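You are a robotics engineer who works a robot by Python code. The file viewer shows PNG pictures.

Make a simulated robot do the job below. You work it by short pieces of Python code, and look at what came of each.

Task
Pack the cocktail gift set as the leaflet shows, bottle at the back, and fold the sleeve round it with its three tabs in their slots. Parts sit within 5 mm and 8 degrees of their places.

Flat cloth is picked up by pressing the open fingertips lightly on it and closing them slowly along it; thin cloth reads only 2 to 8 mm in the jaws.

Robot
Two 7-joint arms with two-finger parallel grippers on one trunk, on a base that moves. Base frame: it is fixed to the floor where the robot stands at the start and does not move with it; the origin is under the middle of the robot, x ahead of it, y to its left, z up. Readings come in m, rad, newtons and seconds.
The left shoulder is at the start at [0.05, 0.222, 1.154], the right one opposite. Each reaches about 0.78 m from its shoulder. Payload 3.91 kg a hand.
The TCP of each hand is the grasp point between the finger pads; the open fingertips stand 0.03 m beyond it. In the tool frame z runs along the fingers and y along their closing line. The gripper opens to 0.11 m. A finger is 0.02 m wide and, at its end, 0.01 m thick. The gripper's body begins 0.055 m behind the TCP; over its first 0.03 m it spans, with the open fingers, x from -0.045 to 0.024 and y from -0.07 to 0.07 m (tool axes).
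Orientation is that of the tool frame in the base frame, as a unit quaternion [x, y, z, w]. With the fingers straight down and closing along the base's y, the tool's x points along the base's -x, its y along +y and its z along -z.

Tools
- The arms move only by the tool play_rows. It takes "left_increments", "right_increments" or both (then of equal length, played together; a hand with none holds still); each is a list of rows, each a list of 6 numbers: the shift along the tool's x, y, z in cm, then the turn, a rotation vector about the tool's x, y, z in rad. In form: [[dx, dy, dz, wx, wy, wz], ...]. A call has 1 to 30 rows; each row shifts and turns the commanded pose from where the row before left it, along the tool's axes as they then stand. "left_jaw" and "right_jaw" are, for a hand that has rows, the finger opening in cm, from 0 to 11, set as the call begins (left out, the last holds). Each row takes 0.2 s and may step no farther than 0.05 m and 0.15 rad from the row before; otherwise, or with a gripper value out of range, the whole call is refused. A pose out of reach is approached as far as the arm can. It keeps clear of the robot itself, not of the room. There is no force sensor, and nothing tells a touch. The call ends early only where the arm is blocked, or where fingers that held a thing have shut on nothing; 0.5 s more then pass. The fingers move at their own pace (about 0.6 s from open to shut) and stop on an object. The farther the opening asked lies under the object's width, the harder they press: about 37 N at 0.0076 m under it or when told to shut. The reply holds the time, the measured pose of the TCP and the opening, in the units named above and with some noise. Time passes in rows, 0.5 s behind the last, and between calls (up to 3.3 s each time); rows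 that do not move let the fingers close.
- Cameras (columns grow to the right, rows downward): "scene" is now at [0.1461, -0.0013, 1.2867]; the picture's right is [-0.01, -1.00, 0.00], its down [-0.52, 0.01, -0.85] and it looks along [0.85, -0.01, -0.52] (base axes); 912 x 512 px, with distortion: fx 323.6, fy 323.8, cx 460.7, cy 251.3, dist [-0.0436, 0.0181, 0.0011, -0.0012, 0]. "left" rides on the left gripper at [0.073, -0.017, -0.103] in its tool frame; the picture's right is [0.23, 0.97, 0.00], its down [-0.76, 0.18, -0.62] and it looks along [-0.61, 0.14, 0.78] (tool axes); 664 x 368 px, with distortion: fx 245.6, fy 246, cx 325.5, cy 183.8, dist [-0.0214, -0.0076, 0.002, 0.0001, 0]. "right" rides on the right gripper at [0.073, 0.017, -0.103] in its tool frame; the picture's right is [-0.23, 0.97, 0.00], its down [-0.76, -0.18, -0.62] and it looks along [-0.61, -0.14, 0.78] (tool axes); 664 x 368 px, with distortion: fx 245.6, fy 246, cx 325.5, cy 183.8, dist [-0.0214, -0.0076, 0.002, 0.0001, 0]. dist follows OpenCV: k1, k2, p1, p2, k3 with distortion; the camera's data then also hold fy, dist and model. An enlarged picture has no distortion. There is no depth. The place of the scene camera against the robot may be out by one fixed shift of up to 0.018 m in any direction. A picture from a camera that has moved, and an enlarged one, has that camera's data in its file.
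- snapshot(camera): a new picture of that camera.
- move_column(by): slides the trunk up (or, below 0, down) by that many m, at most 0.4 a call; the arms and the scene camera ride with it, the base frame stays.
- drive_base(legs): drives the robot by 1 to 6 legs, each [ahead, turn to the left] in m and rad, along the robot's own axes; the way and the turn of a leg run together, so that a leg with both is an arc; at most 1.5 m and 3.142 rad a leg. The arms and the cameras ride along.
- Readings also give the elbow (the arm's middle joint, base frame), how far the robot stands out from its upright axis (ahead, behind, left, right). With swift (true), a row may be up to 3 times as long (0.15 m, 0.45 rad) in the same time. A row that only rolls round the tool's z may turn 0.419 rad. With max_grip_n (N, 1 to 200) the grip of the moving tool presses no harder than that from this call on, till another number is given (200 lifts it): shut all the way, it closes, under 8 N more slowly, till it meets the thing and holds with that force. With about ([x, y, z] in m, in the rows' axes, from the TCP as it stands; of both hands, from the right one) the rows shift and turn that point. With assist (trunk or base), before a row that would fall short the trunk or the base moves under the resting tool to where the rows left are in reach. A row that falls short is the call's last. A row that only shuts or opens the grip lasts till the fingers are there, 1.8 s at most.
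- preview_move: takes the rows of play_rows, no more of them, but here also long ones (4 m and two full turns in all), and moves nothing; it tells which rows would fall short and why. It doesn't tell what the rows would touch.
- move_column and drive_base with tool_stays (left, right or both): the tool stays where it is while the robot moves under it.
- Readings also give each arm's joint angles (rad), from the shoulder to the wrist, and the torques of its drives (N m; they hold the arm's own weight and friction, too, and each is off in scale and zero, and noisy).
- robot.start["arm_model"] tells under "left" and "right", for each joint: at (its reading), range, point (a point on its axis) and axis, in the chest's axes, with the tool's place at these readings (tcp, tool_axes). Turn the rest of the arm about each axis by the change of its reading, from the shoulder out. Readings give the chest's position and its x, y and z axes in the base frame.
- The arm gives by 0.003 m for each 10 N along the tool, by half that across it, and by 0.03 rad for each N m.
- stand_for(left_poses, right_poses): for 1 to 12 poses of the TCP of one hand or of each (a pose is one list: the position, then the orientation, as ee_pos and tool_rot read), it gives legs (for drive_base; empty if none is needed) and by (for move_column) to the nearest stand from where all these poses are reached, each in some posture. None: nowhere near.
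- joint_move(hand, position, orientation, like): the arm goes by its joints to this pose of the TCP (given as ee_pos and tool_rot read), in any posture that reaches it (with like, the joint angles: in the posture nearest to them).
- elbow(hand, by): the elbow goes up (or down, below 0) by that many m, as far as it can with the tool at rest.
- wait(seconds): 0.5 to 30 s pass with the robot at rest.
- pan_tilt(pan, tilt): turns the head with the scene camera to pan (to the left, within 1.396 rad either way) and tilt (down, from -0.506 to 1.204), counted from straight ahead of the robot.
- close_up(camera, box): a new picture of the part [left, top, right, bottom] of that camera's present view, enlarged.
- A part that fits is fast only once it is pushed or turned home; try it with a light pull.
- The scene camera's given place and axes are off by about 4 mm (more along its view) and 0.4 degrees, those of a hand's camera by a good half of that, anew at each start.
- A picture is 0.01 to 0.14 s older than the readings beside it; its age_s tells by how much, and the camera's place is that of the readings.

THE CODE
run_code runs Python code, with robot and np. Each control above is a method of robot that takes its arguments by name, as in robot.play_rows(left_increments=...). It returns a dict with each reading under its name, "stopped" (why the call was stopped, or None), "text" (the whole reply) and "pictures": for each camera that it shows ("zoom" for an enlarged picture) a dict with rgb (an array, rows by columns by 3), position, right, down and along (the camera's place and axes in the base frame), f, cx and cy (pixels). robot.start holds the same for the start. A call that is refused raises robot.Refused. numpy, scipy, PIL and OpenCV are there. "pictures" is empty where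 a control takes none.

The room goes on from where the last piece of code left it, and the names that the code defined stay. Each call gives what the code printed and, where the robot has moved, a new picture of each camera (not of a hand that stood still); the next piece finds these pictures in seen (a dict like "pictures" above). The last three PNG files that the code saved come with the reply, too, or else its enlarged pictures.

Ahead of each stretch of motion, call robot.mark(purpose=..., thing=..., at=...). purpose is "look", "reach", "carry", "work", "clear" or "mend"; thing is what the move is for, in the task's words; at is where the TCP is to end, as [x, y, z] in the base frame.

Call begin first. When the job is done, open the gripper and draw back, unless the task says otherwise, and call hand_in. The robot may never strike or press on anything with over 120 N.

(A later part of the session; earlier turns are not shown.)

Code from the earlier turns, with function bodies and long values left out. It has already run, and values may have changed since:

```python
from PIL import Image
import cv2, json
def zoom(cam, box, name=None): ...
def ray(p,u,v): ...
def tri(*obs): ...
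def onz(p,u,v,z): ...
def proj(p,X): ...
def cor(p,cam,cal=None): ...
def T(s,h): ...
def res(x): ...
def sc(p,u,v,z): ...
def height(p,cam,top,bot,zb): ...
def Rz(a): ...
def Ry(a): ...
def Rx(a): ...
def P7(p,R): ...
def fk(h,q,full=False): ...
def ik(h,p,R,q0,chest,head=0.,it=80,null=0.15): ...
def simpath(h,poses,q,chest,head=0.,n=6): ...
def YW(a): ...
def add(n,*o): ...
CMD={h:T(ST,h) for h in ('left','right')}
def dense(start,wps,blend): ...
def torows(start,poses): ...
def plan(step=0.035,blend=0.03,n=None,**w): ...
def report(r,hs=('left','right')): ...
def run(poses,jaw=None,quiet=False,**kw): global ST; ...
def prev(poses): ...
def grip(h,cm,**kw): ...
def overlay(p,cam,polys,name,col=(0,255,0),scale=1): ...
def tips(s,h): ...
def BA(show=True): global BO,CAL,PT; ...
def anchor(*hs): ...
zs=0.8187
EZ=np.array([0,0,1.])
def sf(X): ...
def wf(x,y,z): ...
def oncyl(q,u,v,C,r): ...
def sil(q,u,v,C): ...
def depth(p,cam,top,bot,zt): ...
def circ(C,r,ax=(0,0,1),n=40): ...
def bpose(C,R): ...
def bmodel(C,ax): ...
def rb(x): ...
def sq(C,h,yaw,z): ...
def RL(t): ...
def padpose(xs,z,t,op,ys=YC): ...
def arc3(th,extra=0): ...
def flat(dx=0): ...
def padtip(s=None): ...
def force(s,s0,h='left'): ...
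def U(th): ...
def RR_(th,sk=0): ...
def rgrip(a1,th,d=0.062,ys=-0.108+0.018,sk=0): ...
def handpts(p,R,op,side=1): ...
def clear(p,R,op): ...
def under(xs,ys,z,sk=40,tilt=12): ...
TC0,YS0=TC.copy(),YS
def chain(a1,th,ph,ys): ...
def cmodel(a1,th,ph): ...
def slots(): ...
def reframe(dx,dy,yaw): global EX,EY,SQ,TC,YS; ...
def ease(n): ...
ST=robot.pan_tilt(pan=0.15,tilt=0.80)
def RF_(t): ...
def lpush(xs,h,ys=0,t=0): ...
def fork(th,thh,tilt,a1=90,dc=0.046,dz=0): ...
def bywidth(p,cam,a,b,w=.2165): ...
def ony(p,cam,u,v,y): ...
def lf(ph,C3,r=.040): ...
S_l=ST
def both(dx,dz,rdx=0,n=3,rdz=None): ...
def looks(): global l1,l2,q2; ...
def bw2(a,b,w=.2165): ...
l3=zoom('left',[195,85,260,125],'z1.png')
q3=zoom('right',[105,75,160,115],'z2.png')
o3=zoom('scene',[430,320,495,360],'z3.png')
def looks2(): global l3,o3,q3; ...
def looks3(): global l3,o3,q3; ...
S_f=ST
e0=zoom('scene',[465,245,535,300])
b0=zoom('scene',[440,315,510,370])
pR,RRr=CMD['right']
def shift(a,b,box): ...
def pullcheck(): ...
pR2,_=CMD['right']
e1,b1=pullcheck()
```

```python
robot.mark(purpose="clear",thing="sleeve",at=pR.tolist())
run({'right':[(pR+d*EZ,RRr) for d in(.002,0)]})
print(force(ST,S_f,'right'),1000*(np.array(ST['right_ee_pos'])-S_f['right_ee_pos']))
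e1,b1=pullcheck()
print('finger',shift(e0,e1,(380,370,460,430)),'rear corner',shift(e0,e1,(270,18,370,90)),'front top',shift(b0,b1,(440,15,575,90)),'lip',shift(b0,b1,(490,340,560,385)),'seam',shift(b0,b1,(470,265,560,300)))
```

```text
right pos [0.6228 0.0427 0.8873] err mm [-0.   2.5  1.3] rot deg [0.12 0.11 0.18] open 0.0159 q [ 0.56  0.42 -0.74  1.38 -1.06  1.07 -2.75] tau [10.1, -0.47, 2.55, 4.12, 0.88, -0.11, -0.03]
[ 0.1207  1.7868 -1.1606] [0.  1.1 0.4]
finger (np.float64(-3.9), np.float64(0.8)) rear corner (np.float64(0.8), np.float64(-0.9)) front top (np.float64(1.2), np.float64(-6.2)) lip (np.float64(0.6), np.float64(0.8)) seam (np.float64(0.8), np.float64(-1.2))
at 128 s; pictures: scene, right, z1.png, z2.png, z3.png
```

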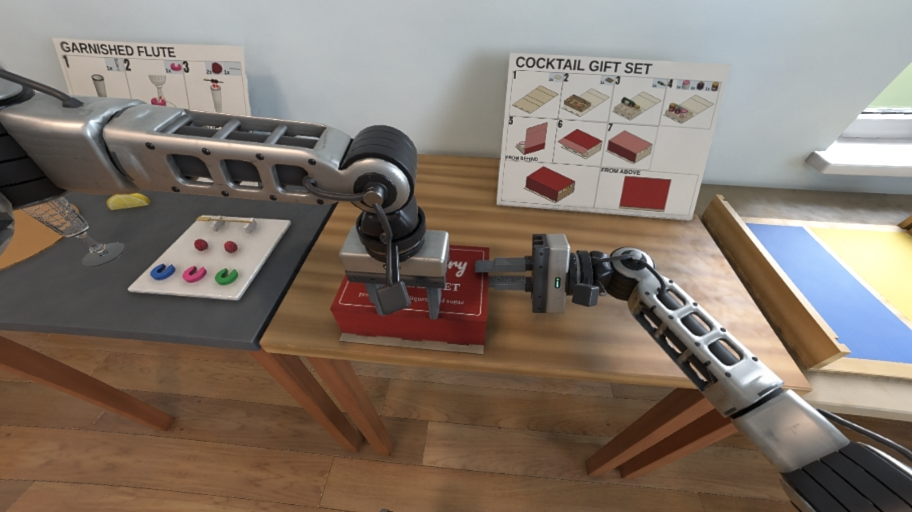

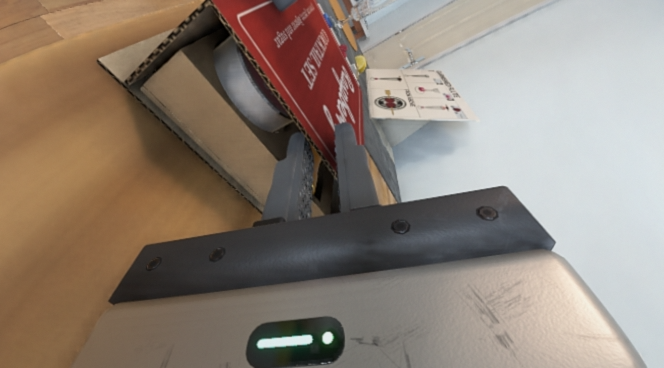

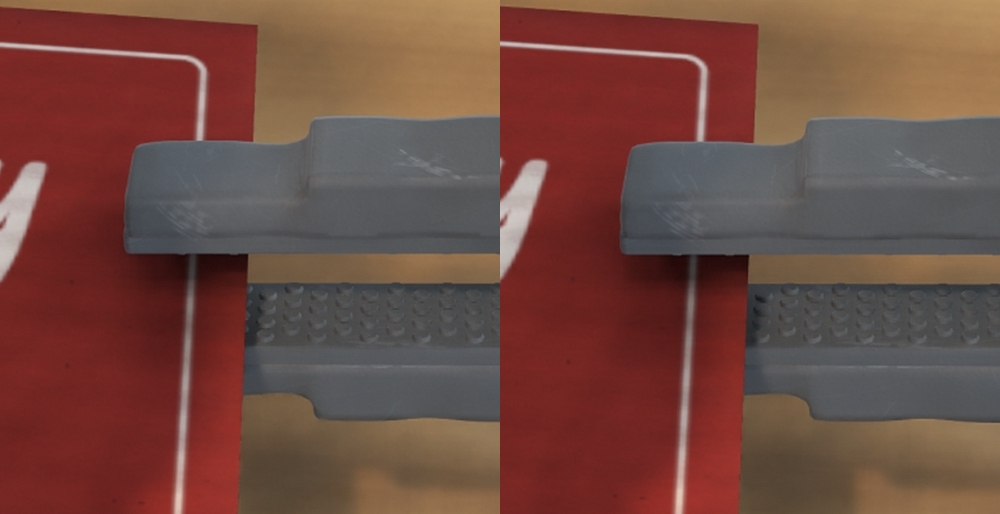

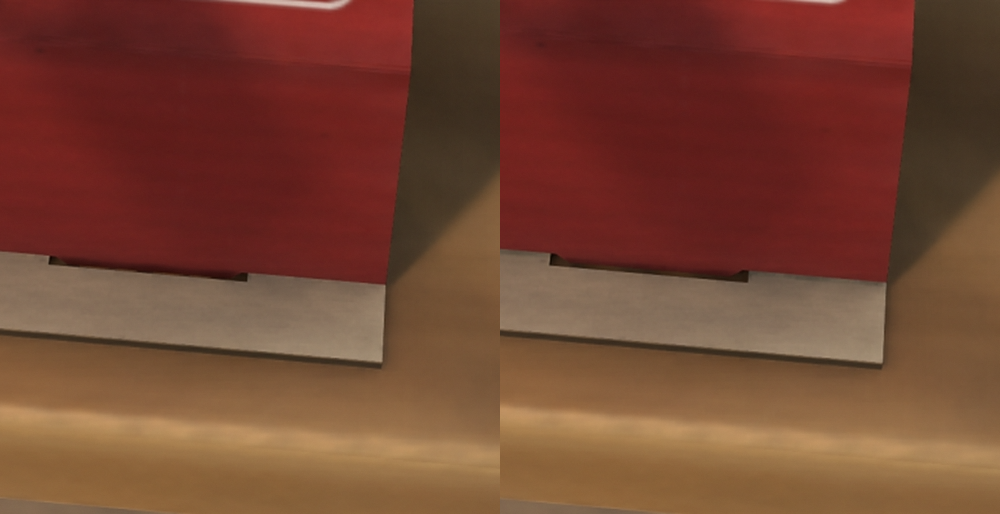

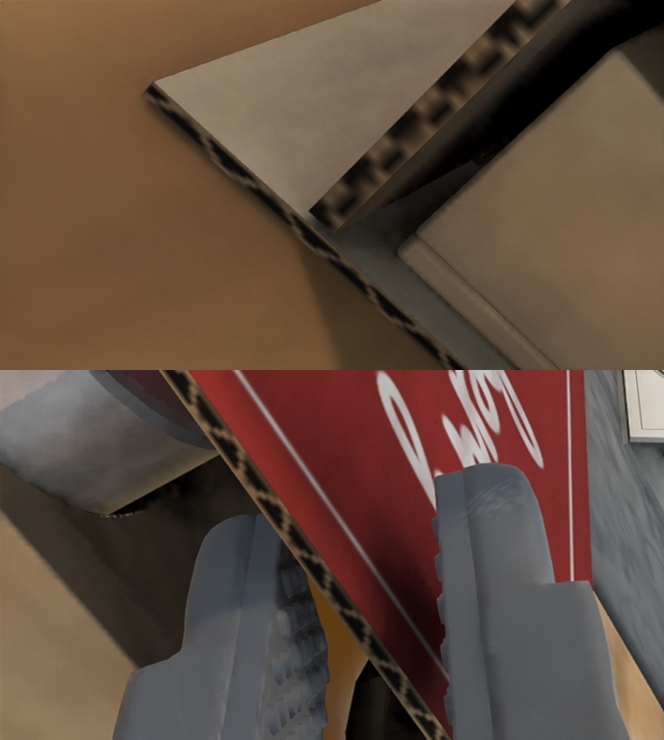

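```python
t1=zoom('left',[215,55,275,92]);t2=zoom('left',[300,75,360,112])
Image.fromarray(np.concatenate([t1['rgb'],t2['rgb']],0)).save('z1.png')
t3=zoom('left',[235,100,295,137]);t4=zoom('right',[240,0,330,50])
Image.fromarray(np.concatenate([t3['rgb'],t4['rgb']],0)).save('z2.png')
t5=zoom('scene',[500,140,700,215],'z3.png')
```

```text
at 128 s; pictures: z1.png, z2.png, z3.png
```

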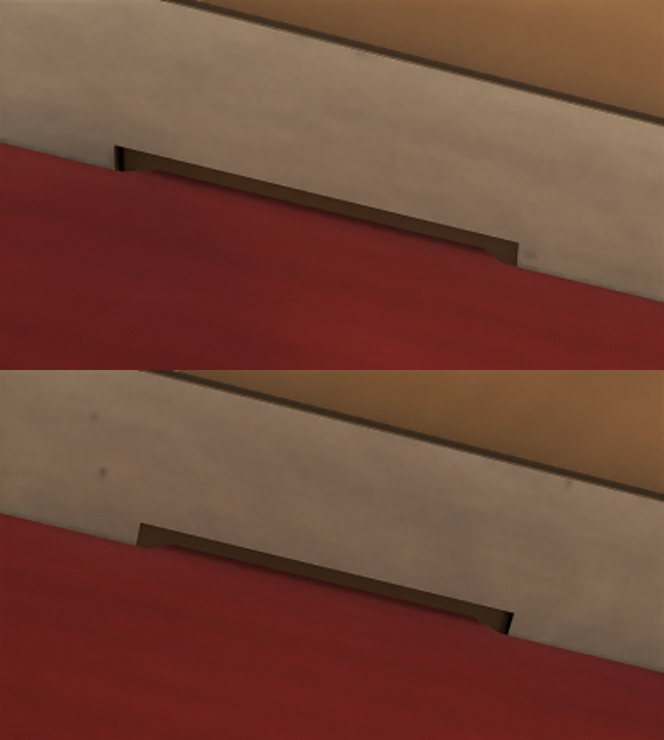

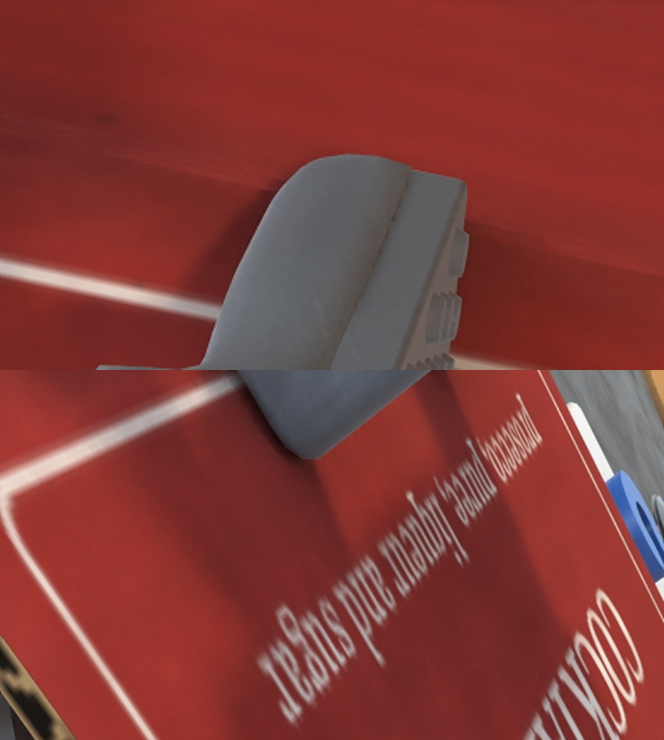

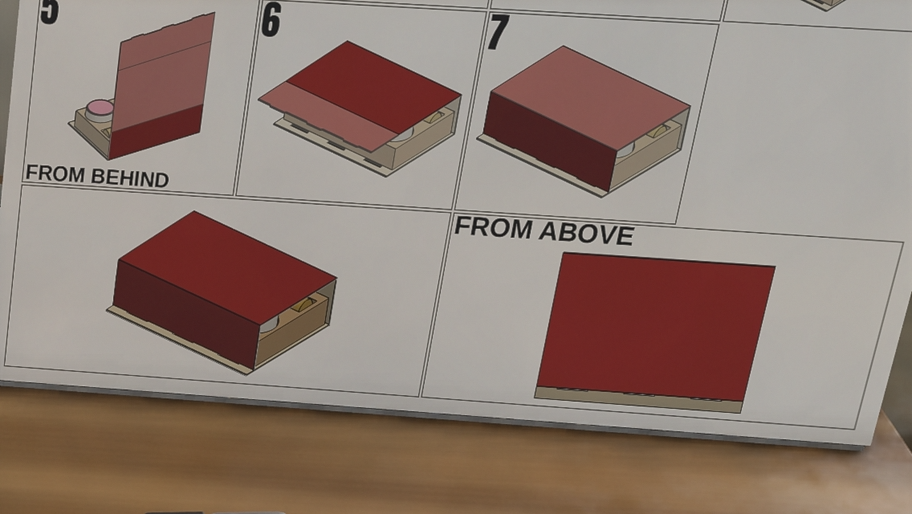

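```python
pR,RRr=CMD['right']
robot.mark(purpose="work",thing="sleeve tabs",at=lpush(-.057,.064,0,0)[0].tolist())
run({'left':[lpush(-.057,h,0,0) for h in(.063,.058,.054,.0515)]});print(force(ST,S_l))
qa=zoom('right',[85,45,175,110],'z1.png')
robot.mark(purpose="clear",thing="sleeve",at=(pR-.035*RRr[:,2]).tolist())
run(plan(right=[(pR-.035*RRr[:,2],RRr)],n=4));print(force(ST,S_l));report(ST,['left'])
qb=zoom('right',[100,20,400,200],'z2.png')
b0=zoom('scene',[440,315,510,370],'z3.png')
```

```text
left pos [0.5371 0.1543 0.9155] err mm [ 0.1 -0.6 13. ] rot deg [ 0.01 -0.23  0.15] open 0.06 q [ 1.56  0.65 -1.72  2.05 -1.65  1.43 -1.68] tau [1.57, -2.4, -1.72, -1.69, -0.97, -1.28, -0.11]
[  6.7131  -6.1325 -29.3915]
right pos [0.6235 0.0072 0.8908] err mm [-0.8  1.7  0.6] rot deg [-0.07 -0.06  0.05] open 0.0159 q [ 0.54  0.48 -0.69  1.38 -1.02  1.13 -2.77] tau [10.91, 0.22, 2.88, 4.03, 0.99, 0.01, -0.04]
[  5.7474  -4.8053 -26.5132]
left pos [0.5372 0.1543 0.9155] err mm [ 0.2 -0.6 13. ] rot deg [ 0.   -0.11  0.15] open 0.06 q [ 1.56  0.65 -1.72  2.05 -1.65  1.44 -1.68] tau [2.47, -2.02, -1.59, -1.36, -0.81, -1.27, -0.11]
at 131 s; pictures: scene, right, z1.png, z2.png, z3.png
```

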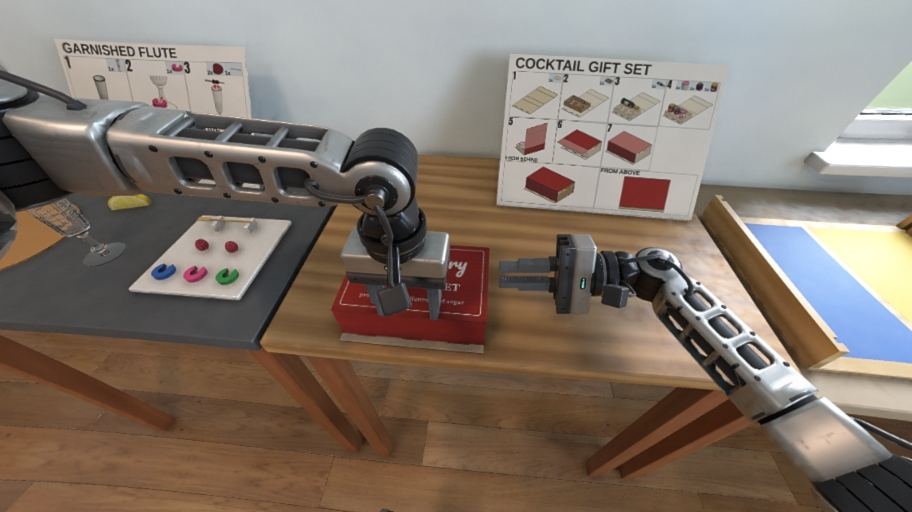

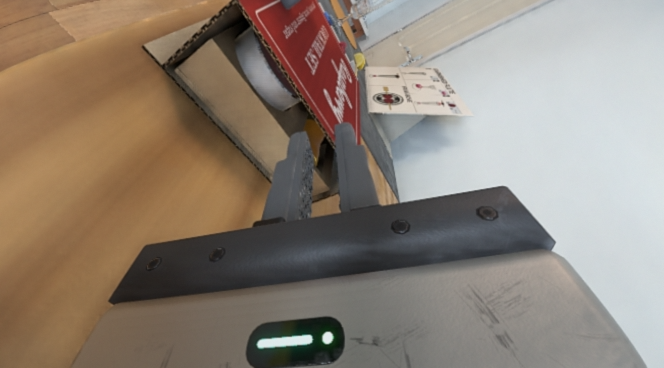

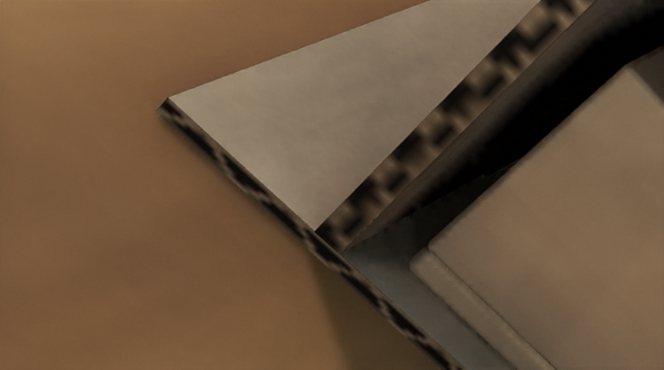

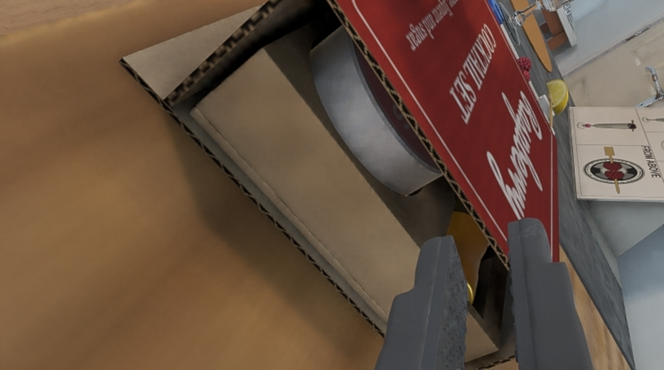

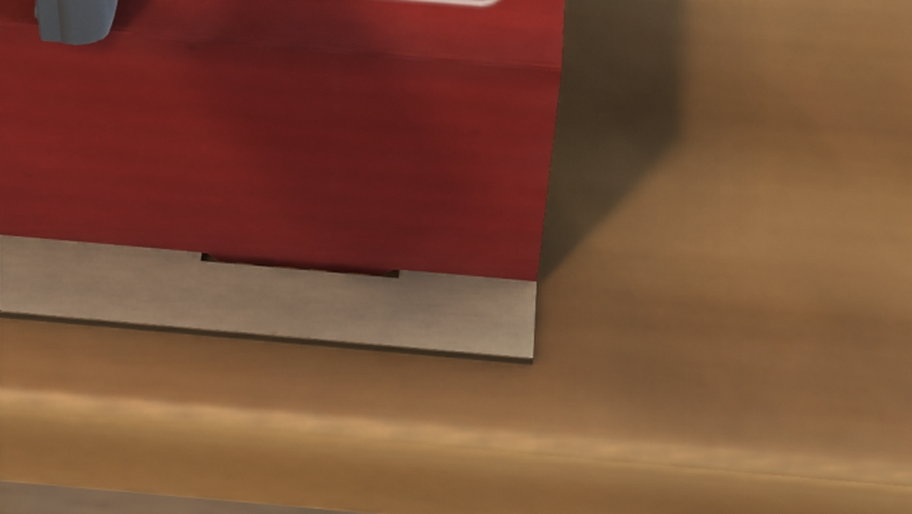

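```python
pR,RRr=CMD['right']
endL=lpush(-.075,.16,.13,0)
pp=plan(left=[lpush(-.057,.11,0,0),endL],right=[(pR-.075*RRr[:,2]+.035*EZ,RRr)],blend=.02,step=.03)
r=prev(pp)
robot.mark(purpose="clear",thing="sleeve",at=endL[0].tolist())
run({h:v[:2] for h,v in pp.items()},quiet=True)
run({h:v[2:] for h,v in pp.items()},jaw={'left':9,'right':8},max_grip_n=200)
w0=zoom('scene',[440,315,510,370])
ST=robot.wait(seconds=6)
w1=zoom('scene',[440,315,510,370])
print('creep px: top',shift(w0,w1,(440,15,575,90)),'lip',shift(w0,w1,(490,340,560,385)),'seam',shift(w0,w1,(470,265,560,300)))
fa=zoom('scene',[315,230,510,365],'z1.png');fb=zoom('right',[140,0,400,190],'z2.png');fc=zoom('left',[60,30,320,210],'z3.png')
```

```text
every row is in reach
left pos [0.5114 0.2833 1.0116] err mm [ 0.6 -0.2  0.6] rot deg [-0.11 -0.    0.15] open 0.0897 q [ 1.76  1.14 -1.6   2.22 -1.42  1.64 -1.99] tau [6.95, -2.71, 4.22, -0.69, 0.09, 0.09, -0.02]
right pos [ 0.6261 -0.0691  0.9346] err mm [-1.5 -0.2  0.3] rot deg [ 0.08  0.01 -0.06] open 0.0801 q [ 0.56  0.66 -0.61  1.45 -0.9   1.24 -2.73] tau [10.51, 2.35, 3.56, 3.31, 1.07, -0.02, -0.05]
creep px: top (np.float64(-0.2), np.float64(0.1)) lip (np.float64(-0.2), np.float64(0.1)) seam (np.float64(0.1), np.float64(0.1))
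at 140 s; pictures: scene, right, left, z1.png, z2.png, z3.png
```

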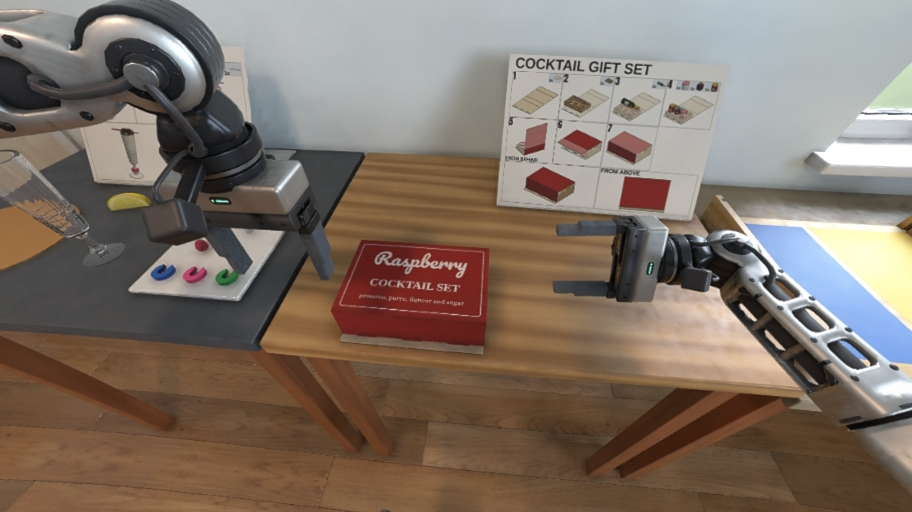

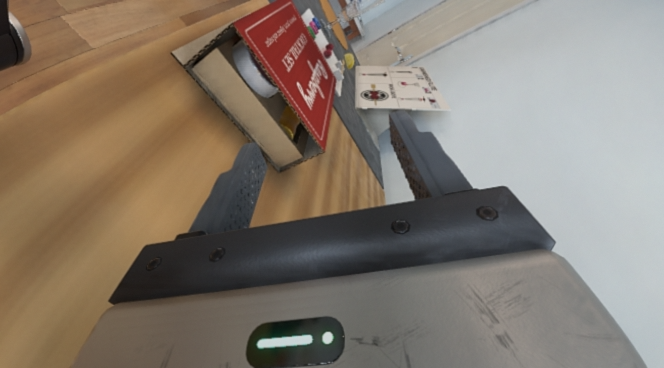

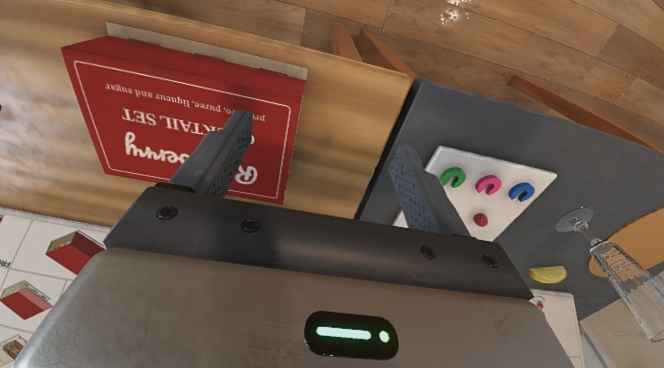

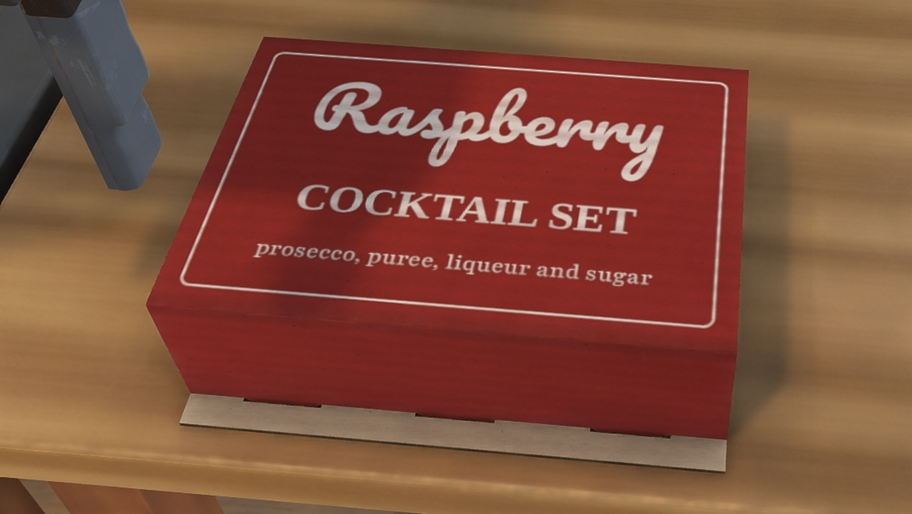

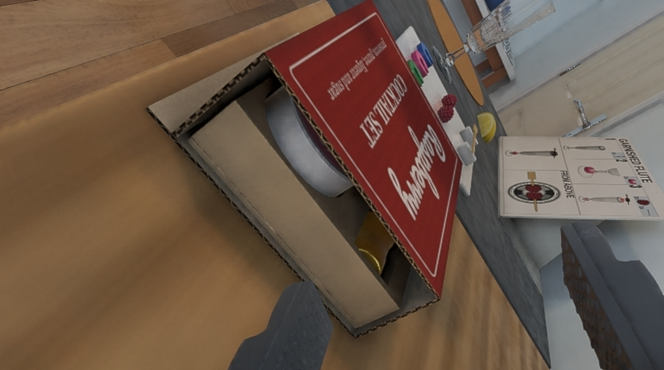

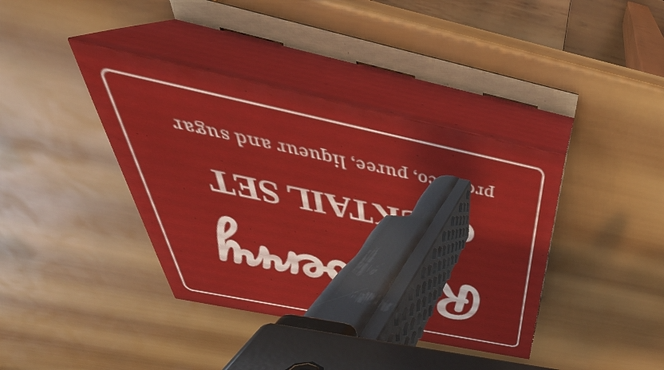

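```python
M=np.array([ony(fb,'right',u,v,-.1065) for u,v in((147,107),(171,134),(263,53),(441,298),(355,338))]);print(M)
ang=lambda a,b:np.degrees(np.arctan2(b[2]-a[2],b[0]-a[0]))
print('front',ang(M[1],M[2]),'top',ang(M[2],M[3]),'back',ang(M[4],M[3]),'base',ang(M[0],M[4]))
print('tray',np.array([ony(fb,'right',u,v,-.1025) for u,v in((188,138),(354,328))]))
print('sleeve moved',np.linalg.norm((sc(fa,455,418,zs)-(TC0-.0705*Rz(YS0)[:,0]))[:2]))
fd=zoom('right',[162,38,215,82],'z1.png')
```

```text
[[-0.0844 -0.1065  0.0044]
 [-0.0711 -0.1065  0.004 ]
 [-0.0714 -0.1065  0.0677]
 [ 0.0703 -0.1065  0.0686]
 [ 0.0714 -0.1065  0.0023]]
front 90.20877781145262 top 0.35856161752009186 back 90.93936787893222 base -0.7574761217097267
tray [[-0.0659 -0.1025  0.007 ]
 [ 0.0666 -0.1025  0.0041]]
sleeve moved 0.025455925871181315
at 140 s; pictures: z1.png
```

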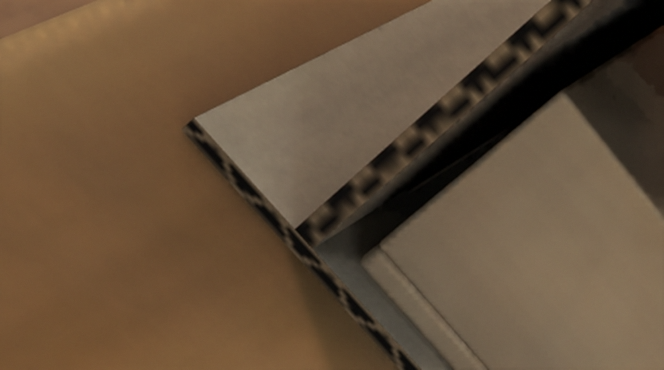

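Request:
hand_in()

```text
Handed in.
```

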